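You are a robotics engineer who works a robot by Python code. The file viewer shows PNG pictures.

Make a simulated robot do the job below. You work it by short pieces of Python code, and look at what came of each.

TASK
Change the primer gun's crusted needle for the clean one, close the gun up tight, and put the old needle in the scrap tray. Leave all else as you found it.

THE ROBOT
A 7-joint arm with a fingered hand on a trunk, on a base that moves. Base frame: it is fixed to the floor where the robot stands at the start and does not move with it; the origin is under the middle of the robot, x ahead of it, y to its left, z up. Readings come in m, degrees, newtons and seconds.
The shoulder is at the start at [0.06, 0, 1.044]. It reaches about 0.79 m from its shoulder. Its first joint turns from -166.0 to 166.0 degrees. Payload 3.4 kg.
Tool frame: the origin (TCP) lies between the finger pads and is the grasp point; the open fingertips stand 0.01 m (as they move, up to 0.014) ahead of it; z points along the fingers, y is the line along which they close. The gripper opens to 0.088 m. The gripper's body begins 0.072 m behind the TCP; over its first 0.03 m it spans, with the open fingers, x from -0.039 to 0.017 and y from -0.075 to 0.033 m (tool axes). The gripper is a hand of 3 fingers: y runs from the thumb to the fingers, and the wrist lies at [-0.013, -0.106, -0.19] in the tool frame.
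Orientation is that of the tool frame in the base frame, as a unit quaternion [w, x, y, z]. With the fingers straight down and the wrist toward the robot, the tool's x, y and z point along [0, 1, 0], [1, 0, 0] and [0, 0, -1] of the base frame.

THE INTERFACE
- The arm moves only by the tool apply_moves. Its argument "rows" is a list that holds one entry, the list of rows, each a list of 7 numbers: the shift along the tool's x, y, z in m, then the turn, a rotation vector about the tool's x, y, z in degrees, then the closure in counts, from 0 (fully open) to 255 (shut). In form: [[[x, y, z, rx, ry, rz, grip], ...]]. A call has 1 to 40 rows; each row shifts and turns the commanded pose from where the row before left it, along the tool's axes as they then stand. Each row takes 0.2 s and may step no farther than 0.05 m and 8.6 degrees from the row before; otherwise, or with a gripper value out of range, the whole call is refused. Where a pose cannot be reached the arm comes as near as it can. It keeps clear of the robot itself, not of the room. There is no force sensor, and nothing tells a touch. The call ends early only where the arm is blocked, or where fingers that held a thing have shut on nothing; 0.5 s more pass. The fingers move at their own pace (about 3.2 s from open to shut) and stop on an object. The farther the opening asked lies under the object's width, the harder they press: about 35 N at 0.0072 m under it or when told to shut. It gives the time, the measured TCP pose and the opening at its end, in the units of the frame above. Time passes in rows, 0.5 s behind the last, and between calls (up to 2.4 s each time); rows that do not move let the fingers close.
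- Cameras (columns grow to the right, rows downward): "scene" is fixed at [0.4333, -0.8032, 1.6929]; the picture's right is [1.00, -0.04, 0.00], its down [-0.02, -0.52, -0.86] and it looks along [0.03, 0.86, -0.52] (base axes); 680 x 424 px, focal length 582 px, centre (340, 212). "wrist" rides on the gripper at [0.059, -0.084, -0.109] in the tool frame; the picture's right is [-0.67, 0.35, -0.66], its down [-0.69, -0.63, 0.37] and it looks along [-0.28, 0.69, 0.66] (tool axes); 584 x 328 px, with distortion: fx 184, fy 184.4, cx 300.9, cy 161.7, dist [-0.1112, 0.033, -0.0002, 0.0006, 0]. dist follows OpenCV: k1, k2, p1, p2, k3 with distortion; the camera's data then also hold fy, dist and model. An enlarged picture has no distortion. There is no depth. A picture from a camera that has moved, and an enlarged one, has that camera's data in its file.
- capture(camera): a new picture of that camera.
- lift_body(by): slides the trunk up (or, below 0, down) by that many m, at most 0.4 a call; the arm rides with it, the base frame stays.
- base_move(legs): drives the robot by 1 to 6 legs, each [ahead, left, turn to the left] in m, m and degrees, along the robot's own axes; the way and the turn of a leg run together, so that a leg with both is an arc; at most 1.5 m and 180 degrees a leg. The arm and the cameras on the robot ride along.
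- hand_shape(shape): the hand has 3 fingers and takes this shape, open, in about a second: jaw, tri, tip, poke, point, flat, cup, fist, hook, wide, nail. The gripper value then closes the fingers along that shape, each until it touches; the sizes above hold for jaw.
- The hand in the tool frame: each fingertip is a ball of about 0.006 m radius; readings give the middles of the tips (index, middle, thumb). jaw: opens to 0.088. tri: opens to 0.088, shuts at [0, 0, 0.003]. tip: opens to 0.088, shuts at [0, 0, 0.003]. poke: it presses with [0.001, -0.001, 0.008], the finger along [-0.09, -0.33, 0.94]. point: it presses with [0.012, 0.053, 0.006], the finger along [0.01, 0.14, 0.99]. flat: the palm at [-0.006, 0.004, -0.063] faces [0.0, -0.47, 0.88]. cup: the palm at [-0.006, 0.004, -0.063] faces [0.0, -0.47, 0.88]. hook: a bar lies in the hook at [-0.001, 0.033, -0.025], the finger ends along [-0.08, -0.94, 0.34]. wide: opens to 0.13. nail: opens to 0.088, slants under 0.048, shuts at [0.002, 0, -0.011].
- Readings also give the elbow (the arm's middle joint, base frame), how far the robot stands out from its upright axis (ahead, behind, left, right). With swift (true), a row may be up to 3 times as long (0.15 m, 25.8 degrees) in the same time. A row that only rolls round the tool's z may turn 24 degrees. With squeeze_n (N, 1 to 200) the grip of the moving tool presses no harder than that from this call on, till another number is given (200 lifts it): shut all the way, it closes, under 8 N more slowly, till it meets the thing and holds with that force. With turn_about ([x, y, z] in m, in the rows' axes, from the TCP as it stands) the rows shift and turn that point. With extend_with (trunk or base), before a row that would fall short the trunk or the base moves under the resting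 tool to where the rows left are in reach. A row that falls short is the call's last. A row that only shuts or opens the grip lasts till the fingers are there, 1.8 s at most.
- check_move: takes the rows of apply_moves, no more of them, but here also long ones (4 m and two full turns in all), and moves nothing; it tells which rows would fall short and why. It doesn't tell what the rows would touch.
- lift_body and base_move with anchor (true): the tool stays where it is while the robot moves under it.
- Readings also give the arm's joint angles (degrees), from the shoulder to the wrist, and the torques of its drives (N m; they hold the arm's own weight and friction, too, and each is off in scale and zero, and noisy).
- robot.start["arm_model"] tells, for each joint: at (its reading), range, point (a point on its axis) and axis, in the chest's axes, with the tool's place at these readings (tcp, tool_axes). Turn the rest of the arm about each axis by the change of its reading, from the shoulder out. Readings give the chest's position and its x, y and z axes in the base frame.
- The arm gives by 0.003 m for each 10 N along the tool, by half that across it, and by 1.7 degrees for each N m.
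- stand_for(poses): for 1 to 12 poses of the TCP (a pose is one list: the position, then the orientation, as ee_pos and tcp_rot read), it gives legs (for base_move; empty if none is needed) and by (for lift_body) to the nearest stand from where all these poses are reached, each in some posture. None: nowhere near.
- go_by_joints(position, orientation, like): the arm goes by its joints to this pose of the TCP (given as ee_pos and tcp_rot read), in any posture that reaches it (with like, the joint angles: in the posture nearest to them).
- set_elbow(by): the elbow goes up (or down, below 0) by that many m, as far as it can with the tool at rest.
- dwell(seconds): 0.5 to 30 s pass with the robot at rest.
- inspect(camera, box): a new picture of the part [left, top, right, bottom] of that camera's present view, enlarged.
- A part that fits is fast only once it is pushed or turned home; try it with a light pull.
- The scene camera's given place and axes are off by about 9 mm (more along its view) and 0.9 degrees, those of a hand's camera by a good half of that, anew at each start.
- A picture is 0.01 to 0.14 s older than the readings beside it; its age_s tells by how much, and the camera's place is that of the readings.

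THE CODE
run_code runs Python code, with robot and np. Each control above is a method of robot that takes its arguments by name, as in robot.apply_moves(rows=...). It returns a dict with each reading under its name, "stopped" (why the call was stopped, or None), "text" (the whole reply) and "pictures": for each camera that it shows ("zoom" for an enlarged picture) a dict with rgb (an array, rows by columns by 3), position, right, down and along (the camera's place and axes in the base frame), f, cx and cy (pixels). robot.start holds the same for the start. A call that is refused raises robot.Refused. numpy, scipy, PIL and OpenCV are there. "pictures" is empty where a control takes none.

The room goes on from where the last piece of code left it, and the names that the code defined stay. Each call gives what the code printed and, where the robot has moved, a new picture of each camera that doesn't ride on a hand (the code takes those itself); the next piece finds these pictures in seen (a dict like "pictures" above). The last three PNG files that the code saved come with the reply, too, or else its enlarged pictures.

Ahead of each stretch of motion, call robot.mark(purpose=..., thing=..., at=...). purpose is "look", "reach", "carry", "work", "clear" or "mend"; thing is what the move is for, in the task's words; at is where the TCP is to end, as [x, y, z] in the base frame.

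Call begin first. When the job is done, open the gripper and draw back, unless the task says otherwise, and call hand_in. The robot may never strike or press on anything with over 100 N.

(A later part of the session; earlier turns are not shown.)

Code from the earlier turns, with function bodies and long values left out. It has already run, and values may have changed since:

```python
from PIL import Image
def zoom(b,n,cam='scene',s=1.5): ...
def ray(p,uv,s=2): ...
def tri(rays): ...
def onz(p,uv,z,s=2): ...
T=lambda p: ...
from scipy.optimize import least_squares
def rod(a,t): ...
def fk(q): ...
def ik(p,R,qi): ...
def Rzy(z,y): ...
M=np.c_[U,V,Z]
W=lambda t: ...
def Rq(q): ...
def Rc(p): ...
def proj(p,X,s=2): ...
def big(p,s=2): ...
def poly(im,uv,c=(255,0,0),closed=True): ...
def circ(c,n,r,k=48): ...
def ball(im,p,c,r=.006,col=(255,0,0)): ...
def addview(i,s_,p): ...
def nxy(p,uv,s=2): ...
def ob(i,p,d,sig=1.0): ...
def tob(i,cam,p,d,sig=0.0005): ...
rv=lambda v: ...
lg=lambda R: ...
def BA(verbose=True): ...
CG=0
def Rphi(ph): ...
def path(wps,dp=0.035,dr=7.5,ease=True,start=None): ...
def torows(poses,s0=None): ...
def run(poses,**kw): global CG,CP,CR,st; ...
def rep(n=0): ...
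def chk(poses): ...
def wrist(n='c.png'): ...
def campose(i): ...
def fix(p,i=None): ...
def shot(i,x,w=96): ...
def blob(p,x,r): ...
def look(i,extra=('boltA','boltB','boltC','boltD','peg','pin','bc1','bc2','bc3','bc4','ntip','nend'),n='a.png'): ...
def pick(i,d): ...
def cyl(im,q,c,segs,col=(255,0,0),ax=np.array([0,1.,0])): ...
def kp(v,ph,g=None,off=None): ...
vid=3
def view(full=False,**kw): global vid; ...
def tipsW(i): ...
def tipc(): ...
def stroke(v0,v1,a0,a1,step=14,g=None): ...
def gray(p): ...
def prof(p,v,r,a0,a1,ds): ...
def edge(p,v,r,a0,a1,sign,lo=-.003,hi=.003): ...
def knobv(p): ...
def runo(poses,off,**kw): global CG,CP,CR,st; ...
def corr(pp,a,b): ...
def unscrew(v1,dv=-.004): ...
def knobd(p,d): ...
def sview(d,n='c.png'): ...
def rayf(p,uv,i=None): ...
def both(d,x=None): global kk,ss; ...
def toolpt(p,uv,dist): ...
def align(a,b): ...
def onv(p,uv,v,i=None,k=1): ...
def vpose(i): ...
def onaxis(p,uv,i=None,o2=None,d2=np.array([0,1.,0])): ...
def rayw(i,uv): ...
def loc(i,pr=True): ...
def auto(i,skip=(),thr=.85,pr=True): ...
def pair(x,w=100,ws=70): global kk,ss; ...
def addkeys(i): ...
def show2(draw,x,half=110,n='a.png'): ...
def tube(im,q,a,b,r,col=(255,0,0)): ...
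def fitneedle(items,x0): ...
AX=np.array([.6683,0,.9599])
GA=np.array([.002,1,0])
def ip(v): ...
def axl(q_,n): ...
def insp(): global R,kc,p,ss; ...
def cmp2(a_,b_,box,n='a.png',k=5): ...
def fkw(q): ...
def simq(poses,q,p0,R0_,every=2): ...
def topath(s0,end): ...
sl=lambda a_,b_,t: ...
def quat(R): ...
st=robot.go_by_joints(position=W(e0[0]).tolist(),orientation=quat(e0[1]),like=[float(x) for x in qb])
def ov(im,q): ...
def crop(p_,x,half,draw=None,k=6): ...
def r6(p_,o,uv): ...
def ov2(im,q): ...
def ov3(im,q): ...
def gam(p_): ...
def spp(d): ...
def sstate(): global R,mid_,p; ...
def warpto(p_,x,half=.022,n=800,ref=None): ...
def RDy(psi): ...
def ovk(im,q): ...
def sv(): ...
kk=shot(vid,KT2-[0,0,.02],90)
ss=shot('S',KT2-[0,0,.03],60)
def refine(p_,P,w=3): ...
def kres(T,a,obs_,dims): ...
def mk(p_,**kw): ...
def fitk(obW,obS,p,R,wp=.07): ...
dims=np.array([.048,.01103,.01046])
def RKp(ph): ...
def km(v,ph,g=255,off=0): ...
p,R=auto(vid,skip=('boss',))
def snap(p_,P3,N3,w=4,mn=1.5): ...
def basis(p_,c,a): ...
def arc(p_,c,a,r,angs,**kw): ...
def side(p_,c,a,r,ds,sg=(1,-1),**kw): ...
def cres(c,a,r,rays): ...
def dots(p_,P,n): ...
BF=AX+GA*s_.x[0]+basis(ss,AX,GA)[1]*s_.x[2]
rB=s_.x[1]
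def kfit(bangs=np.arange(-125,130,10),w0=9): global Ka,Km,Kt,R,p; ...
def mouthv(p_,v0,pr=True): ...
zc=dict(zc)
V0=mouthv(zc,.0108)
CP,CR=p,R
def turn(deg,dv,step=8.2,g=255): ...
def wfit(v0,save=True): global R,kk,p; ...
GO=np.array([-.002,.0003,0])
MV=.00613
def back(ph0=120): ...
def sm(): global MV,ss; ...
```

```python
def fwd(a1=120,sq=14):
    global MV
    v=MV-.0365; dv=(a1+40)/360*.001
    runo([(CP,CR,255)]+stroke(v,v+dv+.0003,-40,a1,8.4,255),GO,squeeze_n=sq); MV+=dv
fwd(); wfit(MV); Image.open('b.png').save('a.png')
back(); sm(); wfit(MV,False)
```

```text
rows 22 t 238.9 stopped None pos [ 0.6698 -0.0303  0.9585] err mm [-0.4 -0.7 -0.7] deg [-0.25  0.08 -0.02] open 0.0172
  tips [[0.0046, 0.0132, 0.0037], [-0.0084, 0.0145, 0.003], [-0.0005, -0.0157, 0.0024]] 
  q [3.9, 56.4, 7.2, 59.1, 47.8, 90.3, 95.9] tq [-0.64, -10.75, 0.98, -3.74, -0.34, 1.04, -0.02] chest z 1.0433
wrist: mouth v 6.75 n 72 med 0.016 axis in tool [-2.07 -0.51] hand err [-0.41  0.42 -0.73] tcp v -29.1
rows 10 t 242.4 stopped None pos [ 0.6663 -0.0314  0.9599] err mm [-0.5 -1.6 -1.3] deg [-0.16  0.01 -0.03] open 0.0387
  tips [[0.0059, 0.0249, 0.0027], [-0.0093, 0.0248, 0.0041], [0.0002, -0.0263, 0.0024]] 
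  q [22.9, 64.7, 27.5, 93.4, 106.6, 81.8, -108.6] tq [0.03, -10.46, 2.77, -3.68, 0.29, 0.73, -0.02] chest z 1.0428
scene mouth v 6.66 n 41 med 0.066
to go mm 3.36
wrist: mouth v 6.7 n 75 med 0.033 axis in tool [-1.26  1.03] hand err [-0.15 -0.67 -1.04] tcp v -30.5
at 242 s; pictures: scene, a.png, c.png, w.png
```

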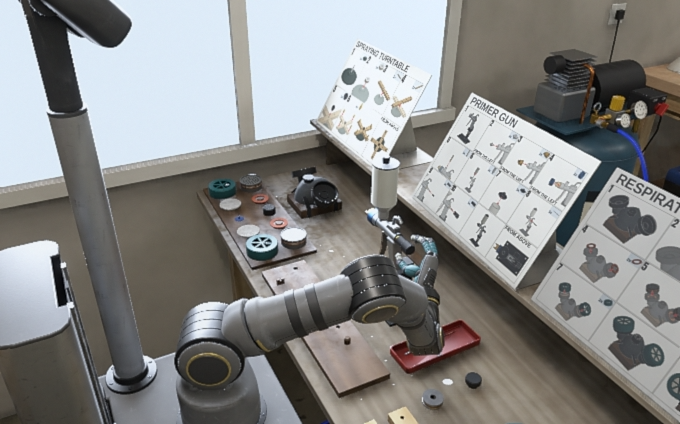

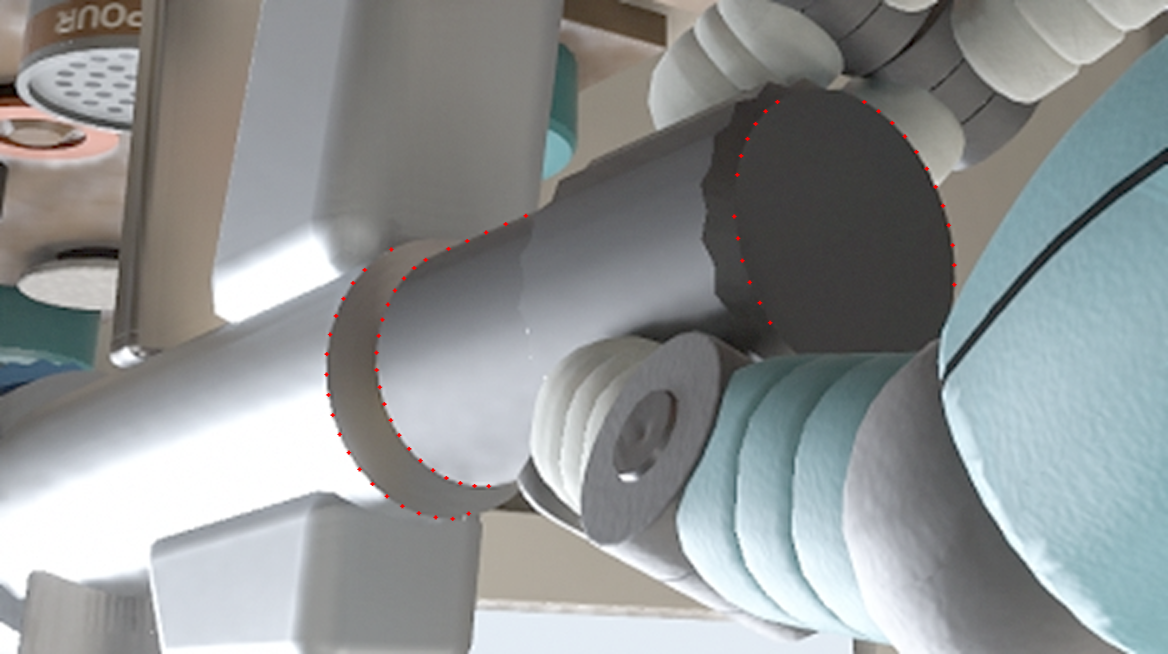

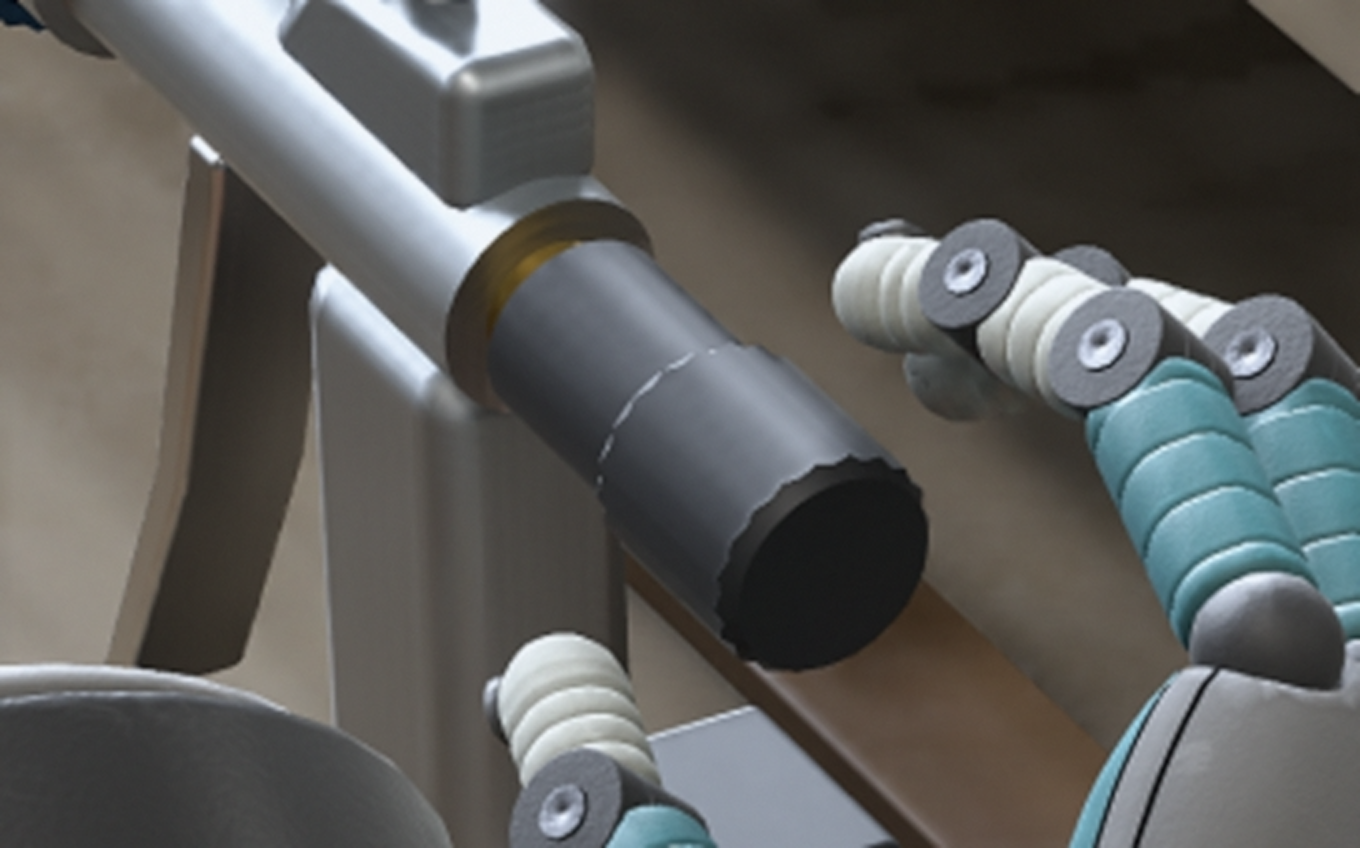

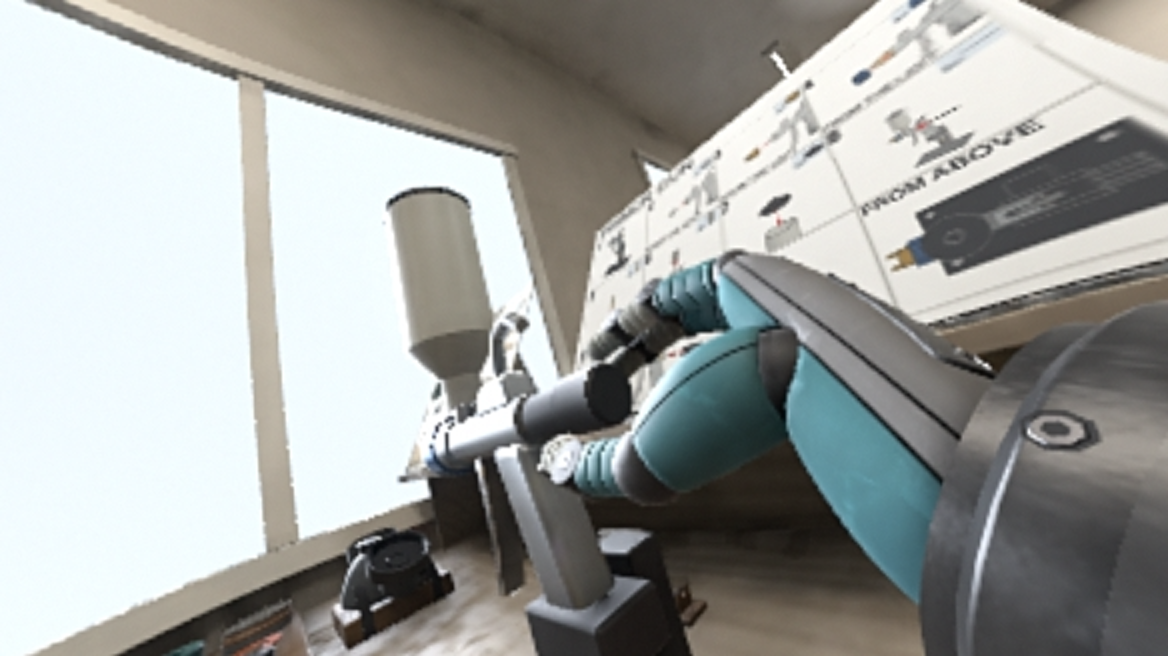

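```python
def cyc(n):
    global CP
    for i in range(n):
        m0=MV; fwd()
        if st['stopped'] or st['opening']<.012: print('halt'); return
        if bias[0]: CP=CP+[-.0004,0,-.0009]; bias[0]=0
        back(); sm(); wfit(MV,False)
        if st['stopped'] or MV-m0<.0003 or np.linalg.norm((p-CP)[[0,2]])>.002: print('halt'); return
bias=[1]; cyc(3)
```

```text
rows 22 t 248.5 stopped None pos [ 0.6708 -0.0296  0.9574] err mm [ 0.6 -0.5 -1.8] deg [-0.4   0.29  0.2 ] open 0.0174
  tips [[0.0064, 0.013, 0.0033], [-0.0098, 0.0127, 0.0039], [-0.0002, -0.0159, 0.0022]] 
  q [4.3, 56.9, 8.1, 58.2, 46.9, 90.6, 96.5] tq [1.09, -11.04, 0.37, -5.32, 0.1, 0.26, 0.11] chest z 1.0428
rows 10 t 252.2 stopped None pos [ 0.6677 -0.0298  0.961 ] err mm [ 0.9 -0.4 -0.2] deg [-0.21 -0.02  0.1 ] open 0.0392
  tips [[0.0051, 0.0256, 0.0029], [-0.0088, 0.0261, 0.0036], [0.0001, -0.0262, 0.0017]] 
  q [24.5, 65.3, 29.7, 93.4, 105.0, 80.2, -108.8] tq [-0.52, -10.46, 3.05, -3.38, 0.16, 0.72, 0.02] chest z 1.0423
scene mouth v 7.08 n 41 med 0.063
to go mm 2.93
wrist: mouth v 7.15 n 74 med 0.025 axis in tool [-1.81  0.03] hand err [ 0.27 -0.34  0.03] tcp v -29.7
rows 22 t 258.4 stopped None pos [ 0.6711 -0.0299  0.9582] err mm [ 0.9 -1.2 -1. ] deg [-0.23  0.02  0.4 ] open 0.0168
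  tips [[0.0044, 0.0129, 0.0036], [-0.0079, 0.0151, 0.0034], [0.0008, -0.0158, 0.0019]] 
  q [4.9, 57.0, 9.4, 58.2, 46.0, 90.3, 96.5] tq [0.54, -12.25, 1.25, -5.89, 0.69, 0.66, -0.01] chest z 1.042
rows 10 t 262.1 stopped None pos [ 0.666  -0.03    0.9602] err mm [-0.8 -1.  -1. ] deg [-0.06  0.29  0.05] open 0.0388
  tips [[0.0056, 0.0259, 0.0041], [-0.0095, 0.0259, 0.0041], [-0.0001, -0.0275, 0.0016]] 
  q [26.7, 66.6, 32.3, 93.5, 103.1, 78.4, -109.3] tq [-0.4, -10.26, 3.2, -3.32, 0.16, 0.75, -0.01] chest z 1.0446
scene mouth v 7.54 n 41 med 0.05
to go mm 2.47
wrist: mouth v 7.59 n 73 med 0.031 axis in tool [-1.79  0.46] hand err [-0.05 -1.27 -0.27] tcp v -30.3
rows 22 t 268.1 stopped None pos [ 0.6693 -0.0308  0.9569] err mm [-0.9 -2.6 -2.3] deg [-0.47  0.07  0.14] open 0.017
  tips [[0.0039, 0.0124, 0.0033], [-0.0093, 0.0139, 0.0033], [0.0005, -0.0156, 0.0019]] 
  q [5.6, 56.8, 10.4, 58.7, 45.2, 89.7, 96.8] tq [0.86, -13.18, 1.26, -5.72, 0.82, 1.12, -0.05] chest z 1.0429
rows 10 t 271.9 stopped None pos [ 0.6662 -0.0312  0.9618] err mm [-0.6 -2.6  0.6] deg [ 0.11  0.06 -0.05] open 0.0398
  tips [[0.0051, 0.0262, 0.0035], [-0.0091, 0.0255, 0.0029], [0.0004, -0.0276, 0.0018]] 
  q [32.0, 70.3, 39.1, 93.5, 97.7, 73.4, -110.4] tq [-0.37, -10.01, 3.74, -2.99, 0.14, 0.71, 0.02] chest z 1.0449
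scene mouth v 7.98 n 41 med 0.049
to go mm 2.04
wrist: mouth v 8.03 n 72 med 0.028 axis in tool [-2.2  -0.17] hand err [ 0.16 -1.46  0.44] tcp v -30.0
at 272 s; pictures: scene, c.png, w.png
```

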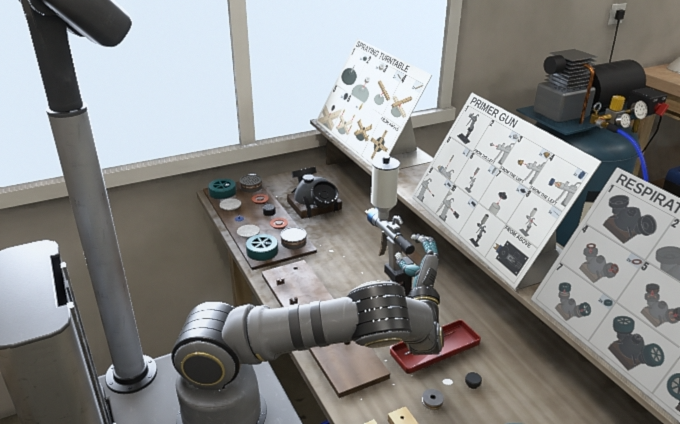

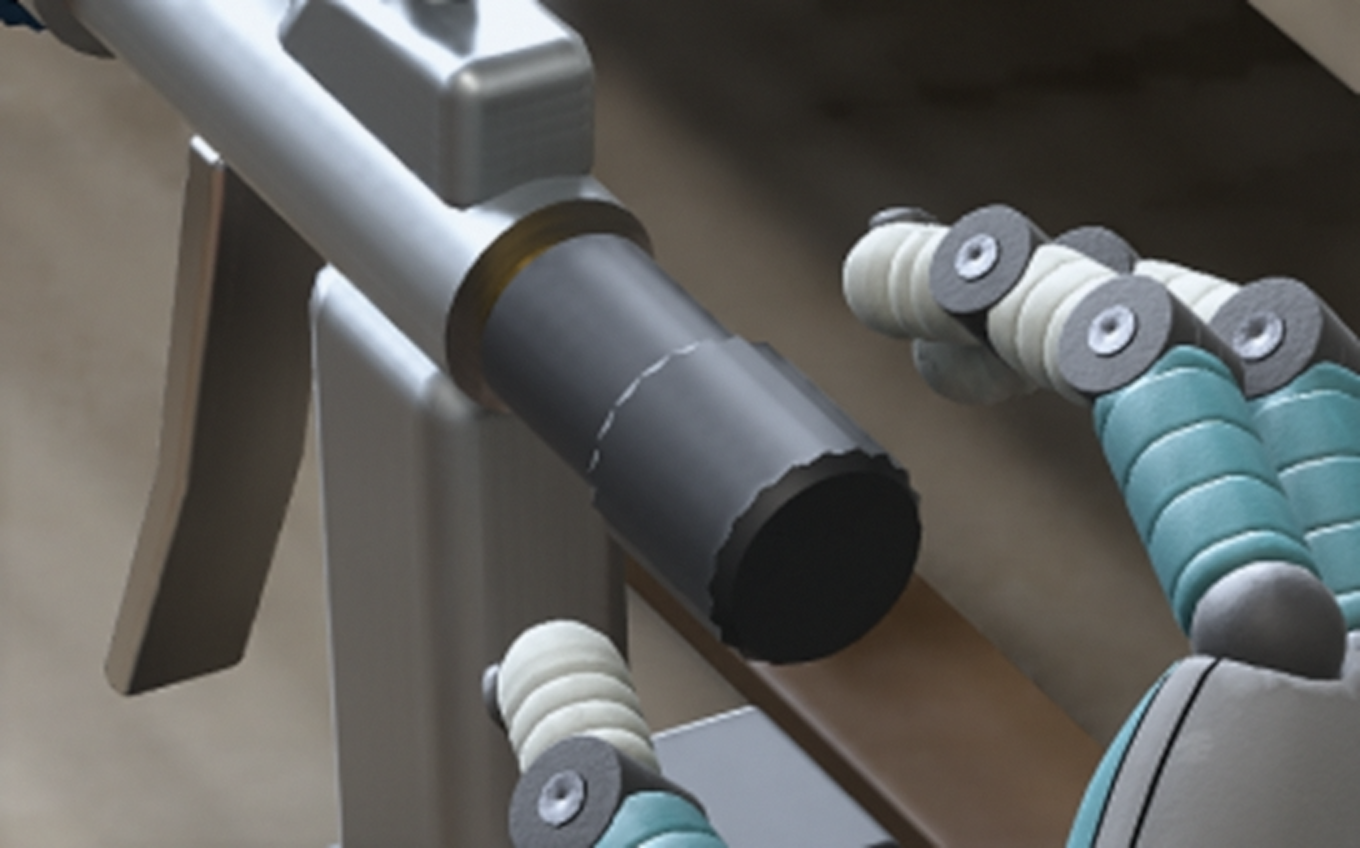

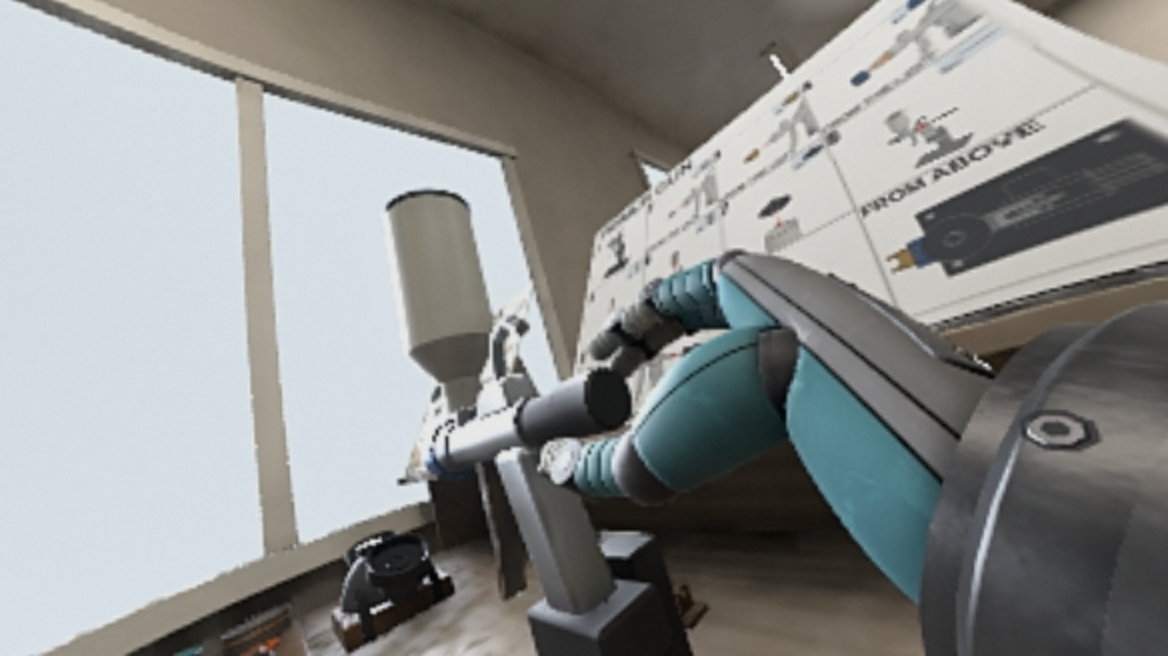

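```python
print(M.T@np.array(st['elbow']))
for i in range(3):
    cyc(1); print('elbow',M.T@np.array(st['elbow']))
    if st['elbow'][2]<1.0 or st['stopped'] or CG!=140: break
```

```text
[ 0.4101 -0.3387  1.1052]
rows 22 t 278.1 stopped None pos [ 0.6708 -0.031   0.9601] err mm [ 0.6 -3.2  0.9] deg [-0.16  0.26  0.16] open 0.0174
  tips [[0.0056, 0.0141, 0.0032], [-0.0102, 0.0151, 0.0027], [0.0004, -0.0155, 0.0016]] 
  q [7.1, 57.6, 13.3, 58.0, 43.1, 89.2, 97.8] tq [-0.12, -11.17, 0.91, -4.66, 0.15, 0.76, 0.02] chest z 1.0449
rows 10 t 281.9 stopped None pos [ 0.6671 -0.0317  0.9612] err mm [ 0.3 -3.6 -0. ] deg [-0.16  0.01 -0.03] open 0.0394
  tips [[0.0052, 0.0257, 0.0038], [-0.0099, 0.0257, 0.0021], [-0.0004, -0.0268, 0.002]] 
  q [37.1, 74.4, 45.6, 93.5, 91.5, 68.1, -110.8] tq [-0.49, -9.66, 4.41, -2.41, 0.1, 0.68, 0.05] chest z 1.0444
scene mouth v 8.41 n 40 med 0.049
to go mm 1.61
wrist: mouth v 8.48 n 71 med 0.031 axis in tool [-2.37  0.34] hand err [-0.34 -3.28  0.25] tcp v -31.4
elbow [ 0.4025 -0.3578  1.0901]
rows 22 t 288.0 stopped None pos [ 0.6719 -0.0318  0.9593] err mm [ 1.7 -4.4  0.1] deg [-0.43  0.22  0.13] open 0.0176
  tips [[0.0048, 0.0143, 0.0032], [-0.0091, 0.0141, 0.0027], [0.0011, -0.0153, 0.0021]] 
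  q [8.3, 57.5, 15.6, 58.4, 41.3, 88.7, 98.4] tq [0.66, -12.33, 1.23, -5.73, 0.61, 0.91, -0.02] chest z 1.0442
rows 10 t 291.9 stopped None pos [ 0.6652 -0.0317  0.9613] err mm [-1.6 -4.   0.1] deg [0.02 0.16 0.08] open 0.0383
  tips [[0.0043, 0.0256, 0.004], [-0.0097, 0.0247, 0.0036], [0.0, -0.0255, 0.0029]] 
  q [51.7, 97.6, 69.0, 93.4, 61.3, 45.4, -104.0] tq [0.37, -8.7, 6.03, 0.55, 0.31, 0.55, 0.05] chest z 1.0438
scene mouth v 8.84 n 41 med 0.055
to go mm 1.17
wrist: mouth v 8.92 n 71 med 0.033 axis in tool [-2.3   0.58] hand err [-0.47 -3.53  0.04] tcp v -31.2
elbow [ 0.3691 -0.4036  0.997 ]
at 292 s; pictures: scene, c.png, w.png
```

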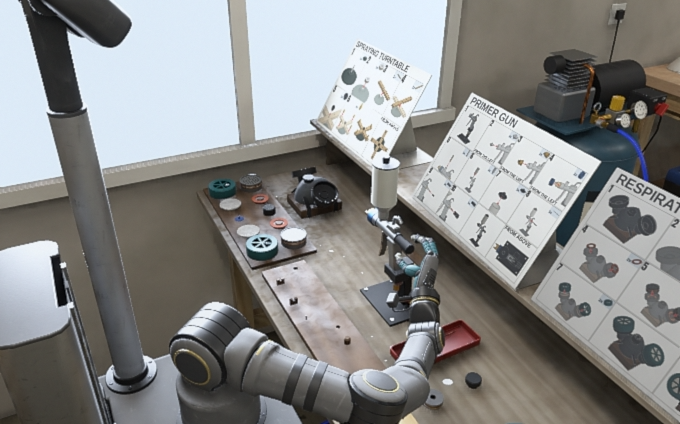

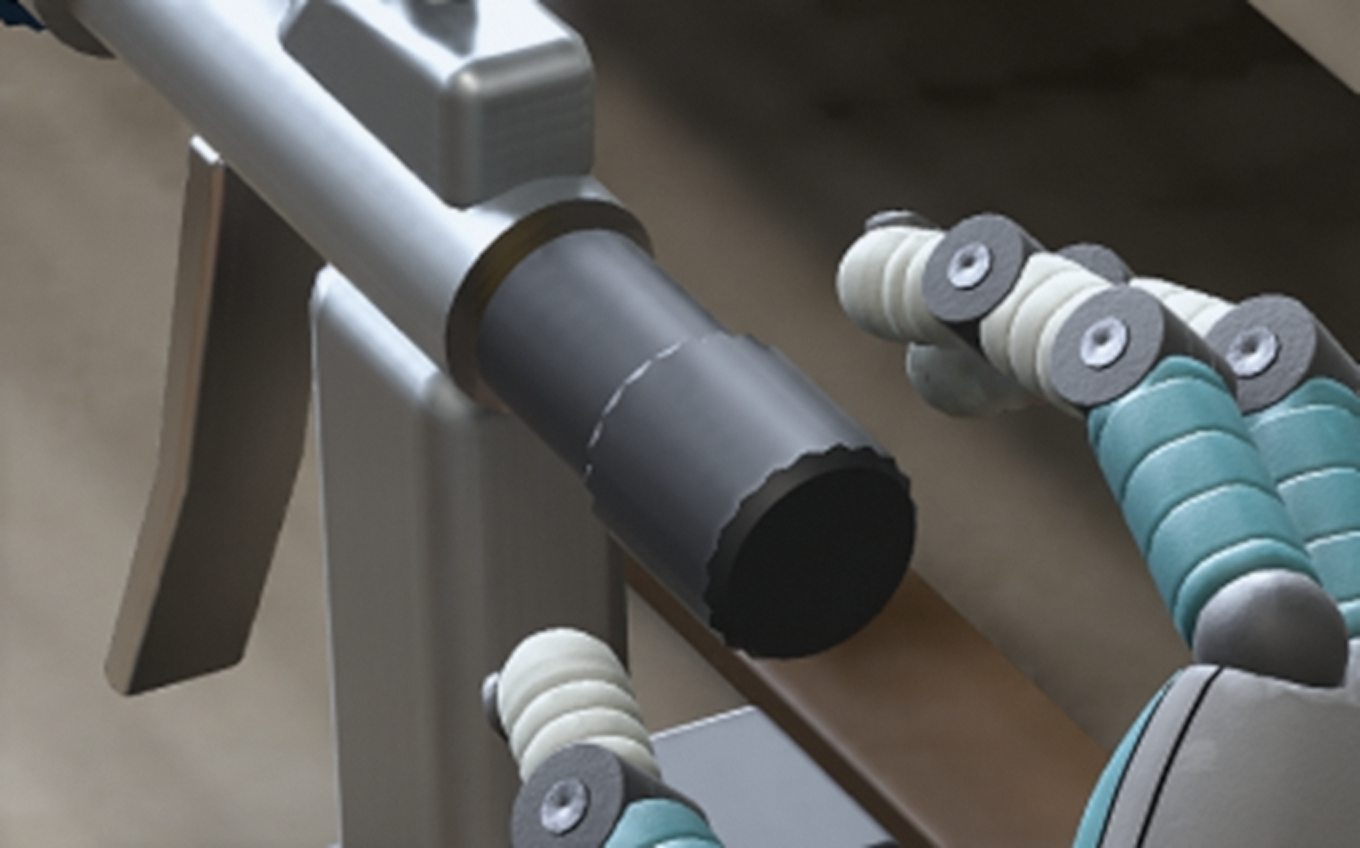

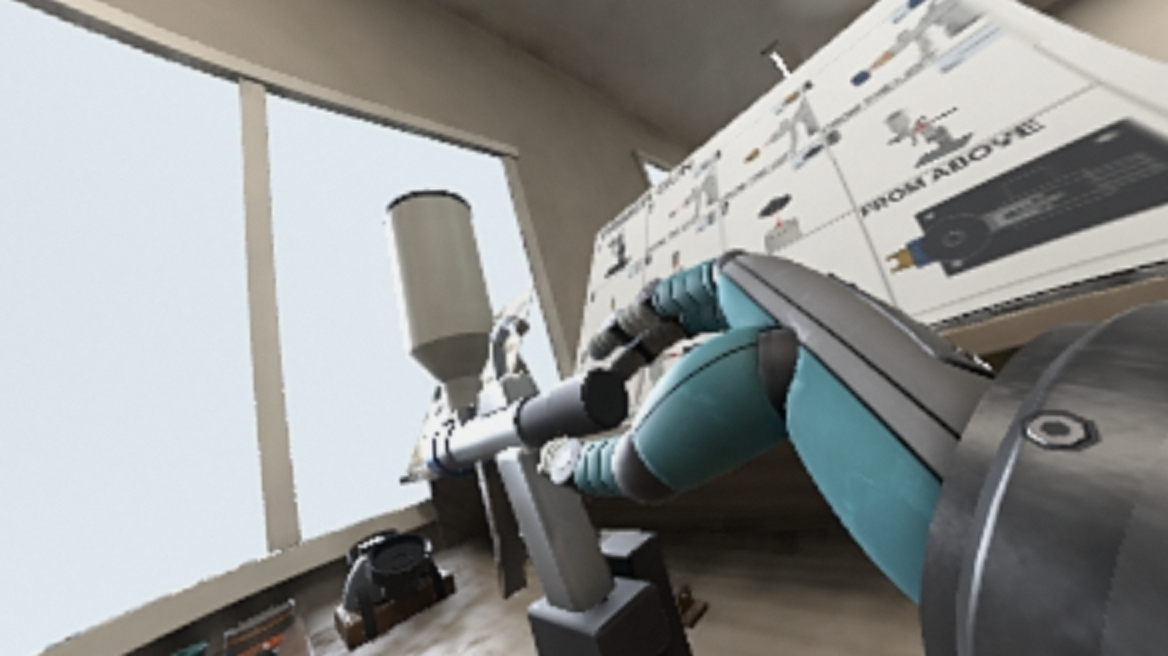

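```python
st=robot.set_elbow(by=.16); rep(); print('elbow',M.T@np.array(st['elbow'])); wfit(MV)
```

```text
rows 0 t 293.8 stopped None pos [ 0.6673 -0.0326  0.9612] err mm [ 0.5 -5.  -0. ] deg [0.02 0.16 0.08] open 0.0396
  tips [[0.0043, 0.0256, 0.004], [-0.0092, 0.0257, 0.0031], [0.0003, -0.0264, 0.0034]] 
  q [9.6, 60.4, 11.1, 93.4, 118.4, 91.9, -104.1] tq [-0.31, -11.49, 0.93, -3.58, 0.38, 0.66, 0.05] chest z 1.0439
elbow [ 0.4212 -0.2539  1.1447]
wrist: mouth v 8.92 n 74 med 0.034 axis in tool [-1.98  0.11] hand err [ 0.09 -3.96  0.1 ] tcp v -31.6
at 294 s; pictures: scene, w.png, b.png
```

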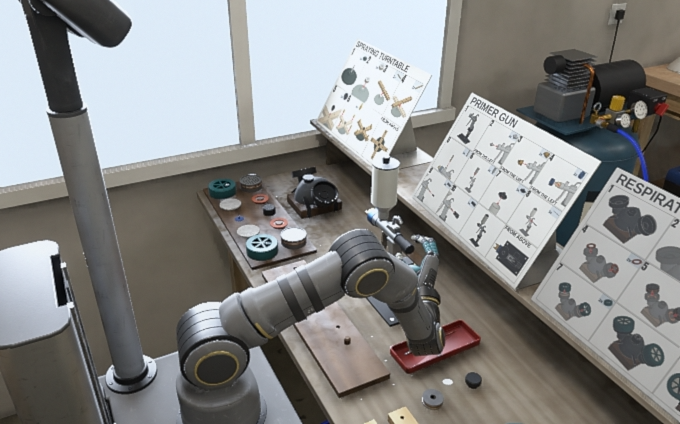

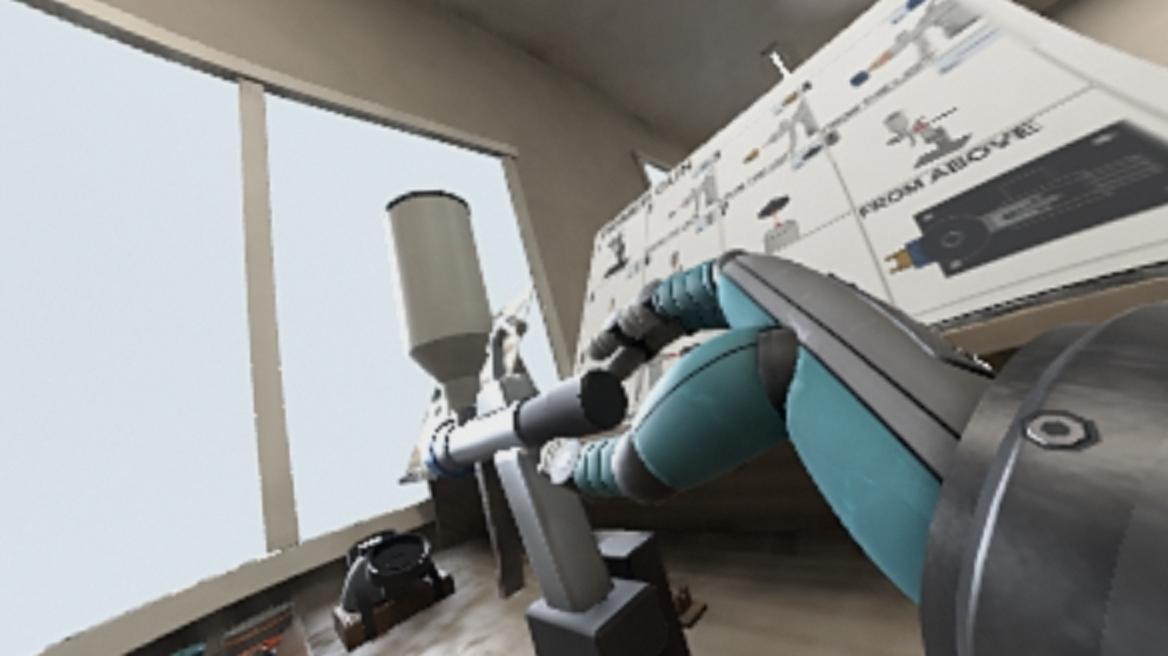

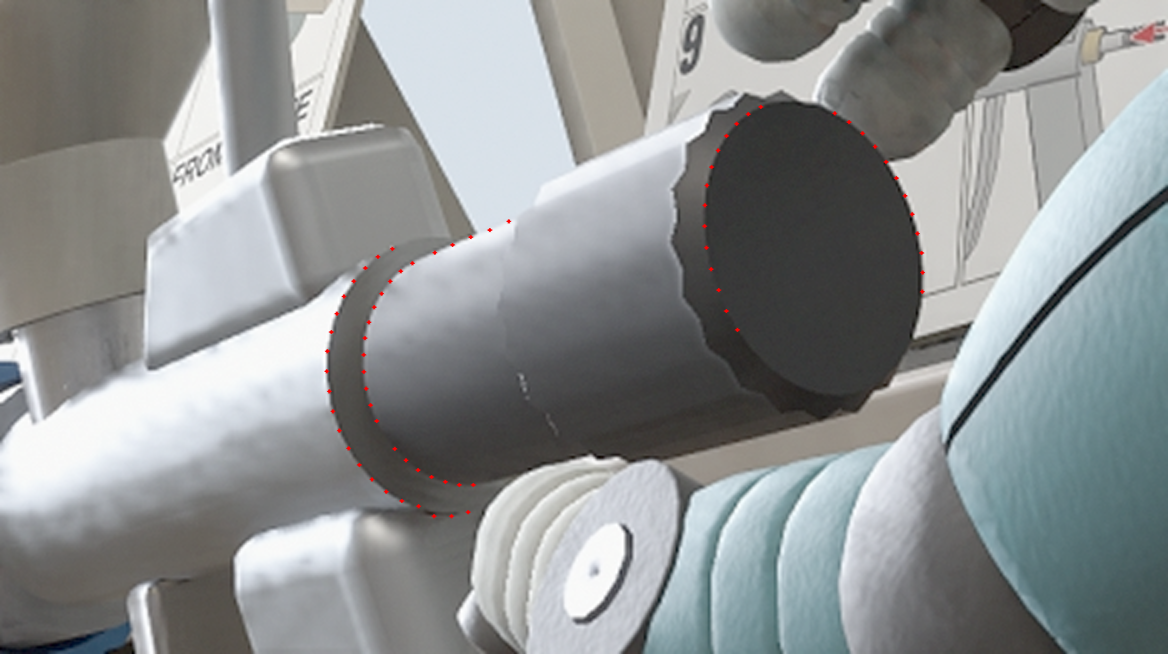

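```python
fwd(); wfit(MV,False); CP=CP+[0,(p-CP)[1],0]
back(); sm(); wfit(MV,False); z_=dict(sview(MV-V0,'a.png')); z_['vid']='S'; mouthv(z_,MV); print('elbow',M.T@np.array(st['elbow']))
```

```text
rows 22 t 300.8 stopped None pos [ 0.6699 -0.0326  0.9588] err mm [-0.3 -5.7 -0.4] deg [-0.28  0.19  0.09] open 0.0165
  tips [[0.0051, 0.0142, 0.0043], [-0.0094, 0.015, 0.0034], [0.0003, -0.0161, 0.0027]] 
  q [-0.4, 56.6, -1.3, 58.3, 53.9, 93.3, 94.1] tq [1.27, -13.1, 0.15, -6.53, 0.94, 0.36, 0.01] chest z 1.043
wrist: mouth v 9.41 n 74 med 0.015 axis in tool [-2.45  0.46] hand err [ 0.4  -4.41 -0.1 ] tcp v -31.3
rows 10 t 304.2 stopped None pos [ 0.6671 -0.0297  0.9612] err mm [ 0.3 -2.5 -0. ] deg [-0.15  0.42  0.02] open 0.0398
  tips [[0.0042, 0.0253, 0.0029], [-0.0096, 0.0262, 0.0029], [-0.0006, -0.0268, 0.0023]] 
  q [10.7, 60.2, 12.9, 93.9, 117.6, 90.4, -104.8] tq [-0.12, -10.6, 1.69, -3.96, 0.17, 0.67, -0.01] chest z 1.0427
scene mouth v 9.32 n 40 med 0.045
to go mm 0.69
wrist: mouth v 9.35 n 70 med 0.019 axis in tool [-2.54 -0.12] hand err [-0.07 -1.2   0.69] tcp v -28.4
knob [-0.4808 -0.5369]
scene mouth v 9.51 n 41 med 0.09
elbow [ 0.4206 -0.258   1.1435]
at 304 s; pictures: scene, c.png, w.png, a.png
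```

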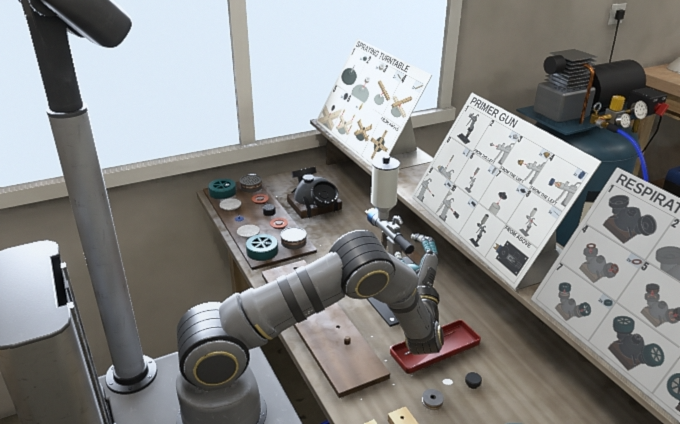

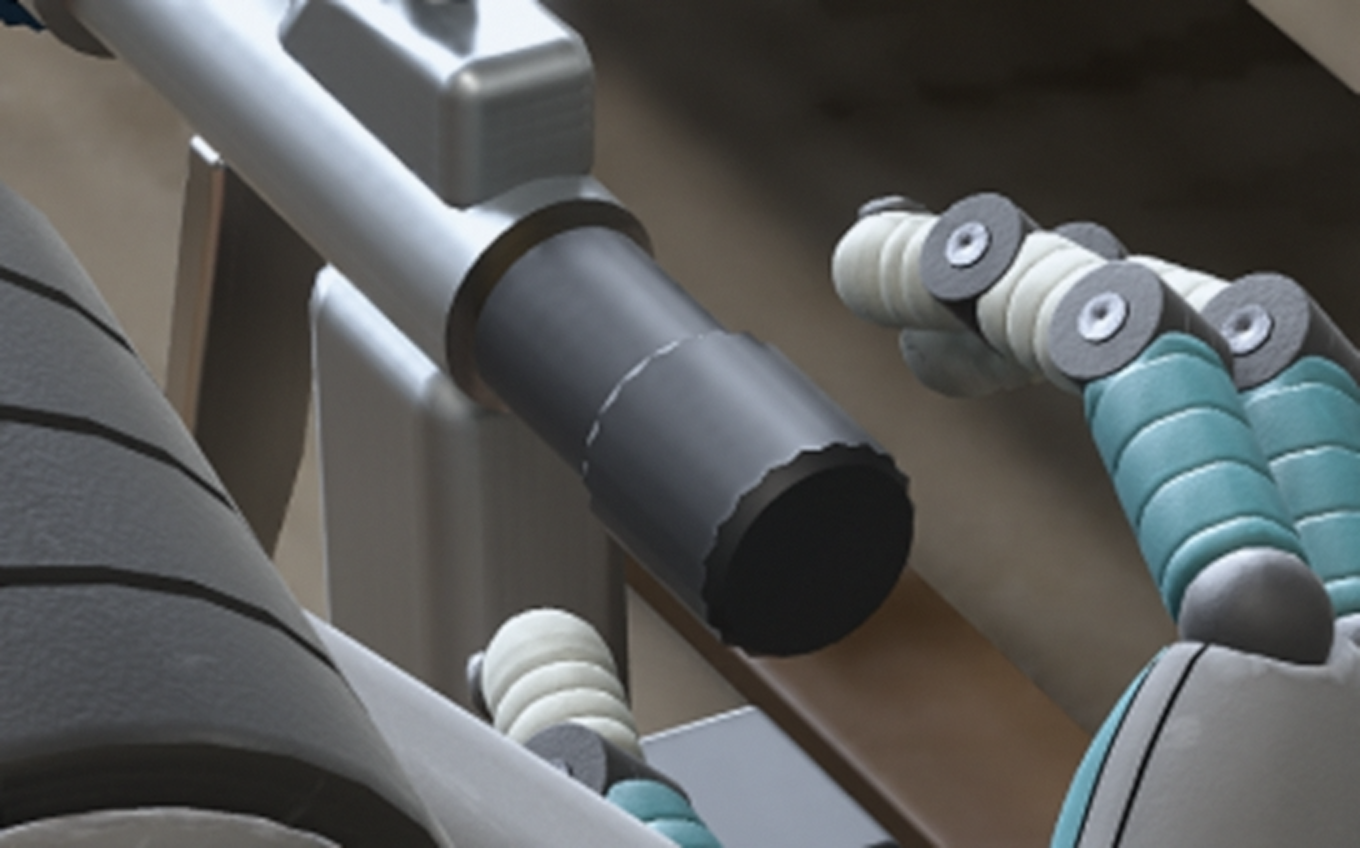

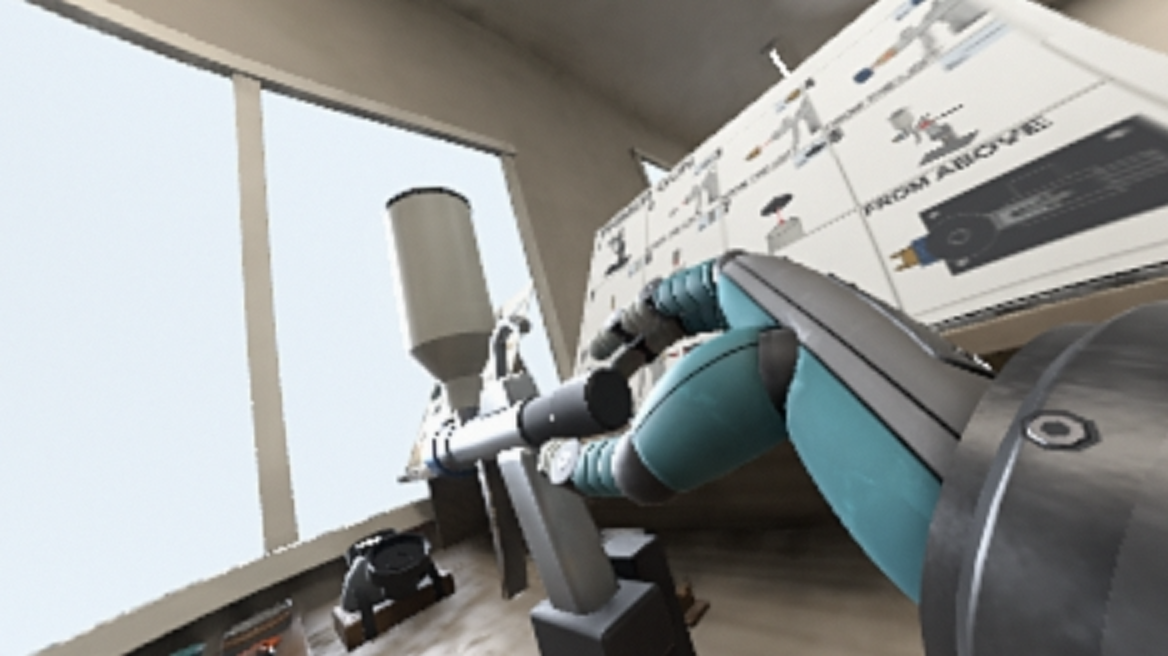

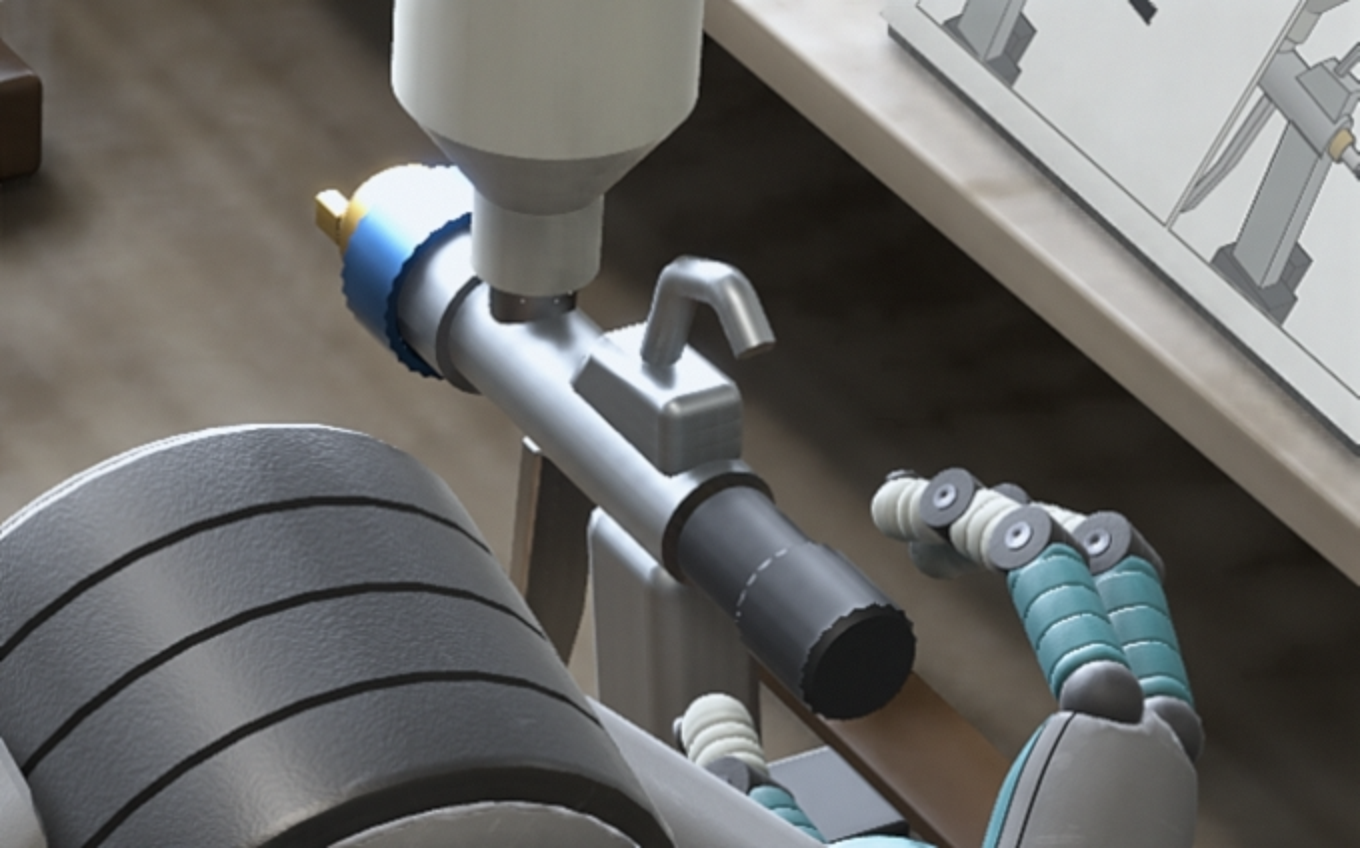

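```python
fwd(100); wfit(MV,False); CP=CP+[0,(p-CP)[1],0]
back(100); sm(); wfit(MV,False); z_=dict(sview(MV-V0,'a.png')); z_['vid']='S'; mouthv(z_,MV)
x_=AX+GA*-.014
Image.fromarray(np.vstack([warpto(gam(zc),x_,half=.032,n=1200),warpto(gam(z_),x_,half=.032,n=1200)])).save('a.png')
```

```text
rows 19 t 309.9 stopped None pos [ 0.6718 -0.028   0.9604] err mm [ 1.5 -1.5  0.6] deg [-0.08  0.32  0.01] open 0.0161
  tips [[0.005, 0.0148, 0.0035], [-0.0089, 0.0146, 0.0037], [0.0003, -0.0152, 0.002]] 
  q [0.2, 46.7, 0.5, 74.0, 54.6, 77.3, 73.8] tq [-0.23, -12.61, 1.19, -6.52, 1.29, 0.57, 0.01] chest z 1.0427
wrist: mouth v 9.76 n 72 med 0.031 axis in tool [-2.74  0.63] hand err [ 0.72 -1.5   0.17] tcp v -28.0
rows 10 t 313.5 stopped None pos [ 0.6666 -0.0277  0.9616] err mm [-0.2 -0.9  0.4] deg [-0.15  0.38 -0.17] open 0.0393
  tips [[0.0046, 0.0257, 0.003], [-0.0088, 0.0261, 0.003], [0.0002, -0.0253, 0.0034]] 
  q [11.7, 60.7, 14.5, 93.7, 116.7, 89.6, -105.3] tq [-0.31, -10.72, 1.78, -4.05, 0.21, 0.67, -0.02] chest z 1.0431
scene mouth v 9.7 n 40 med 0.044
to go mm 0.31
wrist: mouth v 9.72 n 71 med 0.035 axis in tool [-2.87 -0.05] hand err [-0.34  0.07  0.9 ] tcp v -26.7
knob [-0.1024 -0.1352]
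scene mouth v 9.92 n 41 med 0.077
at 314 s; pictures: scene, c.png, w.png, a.png
```

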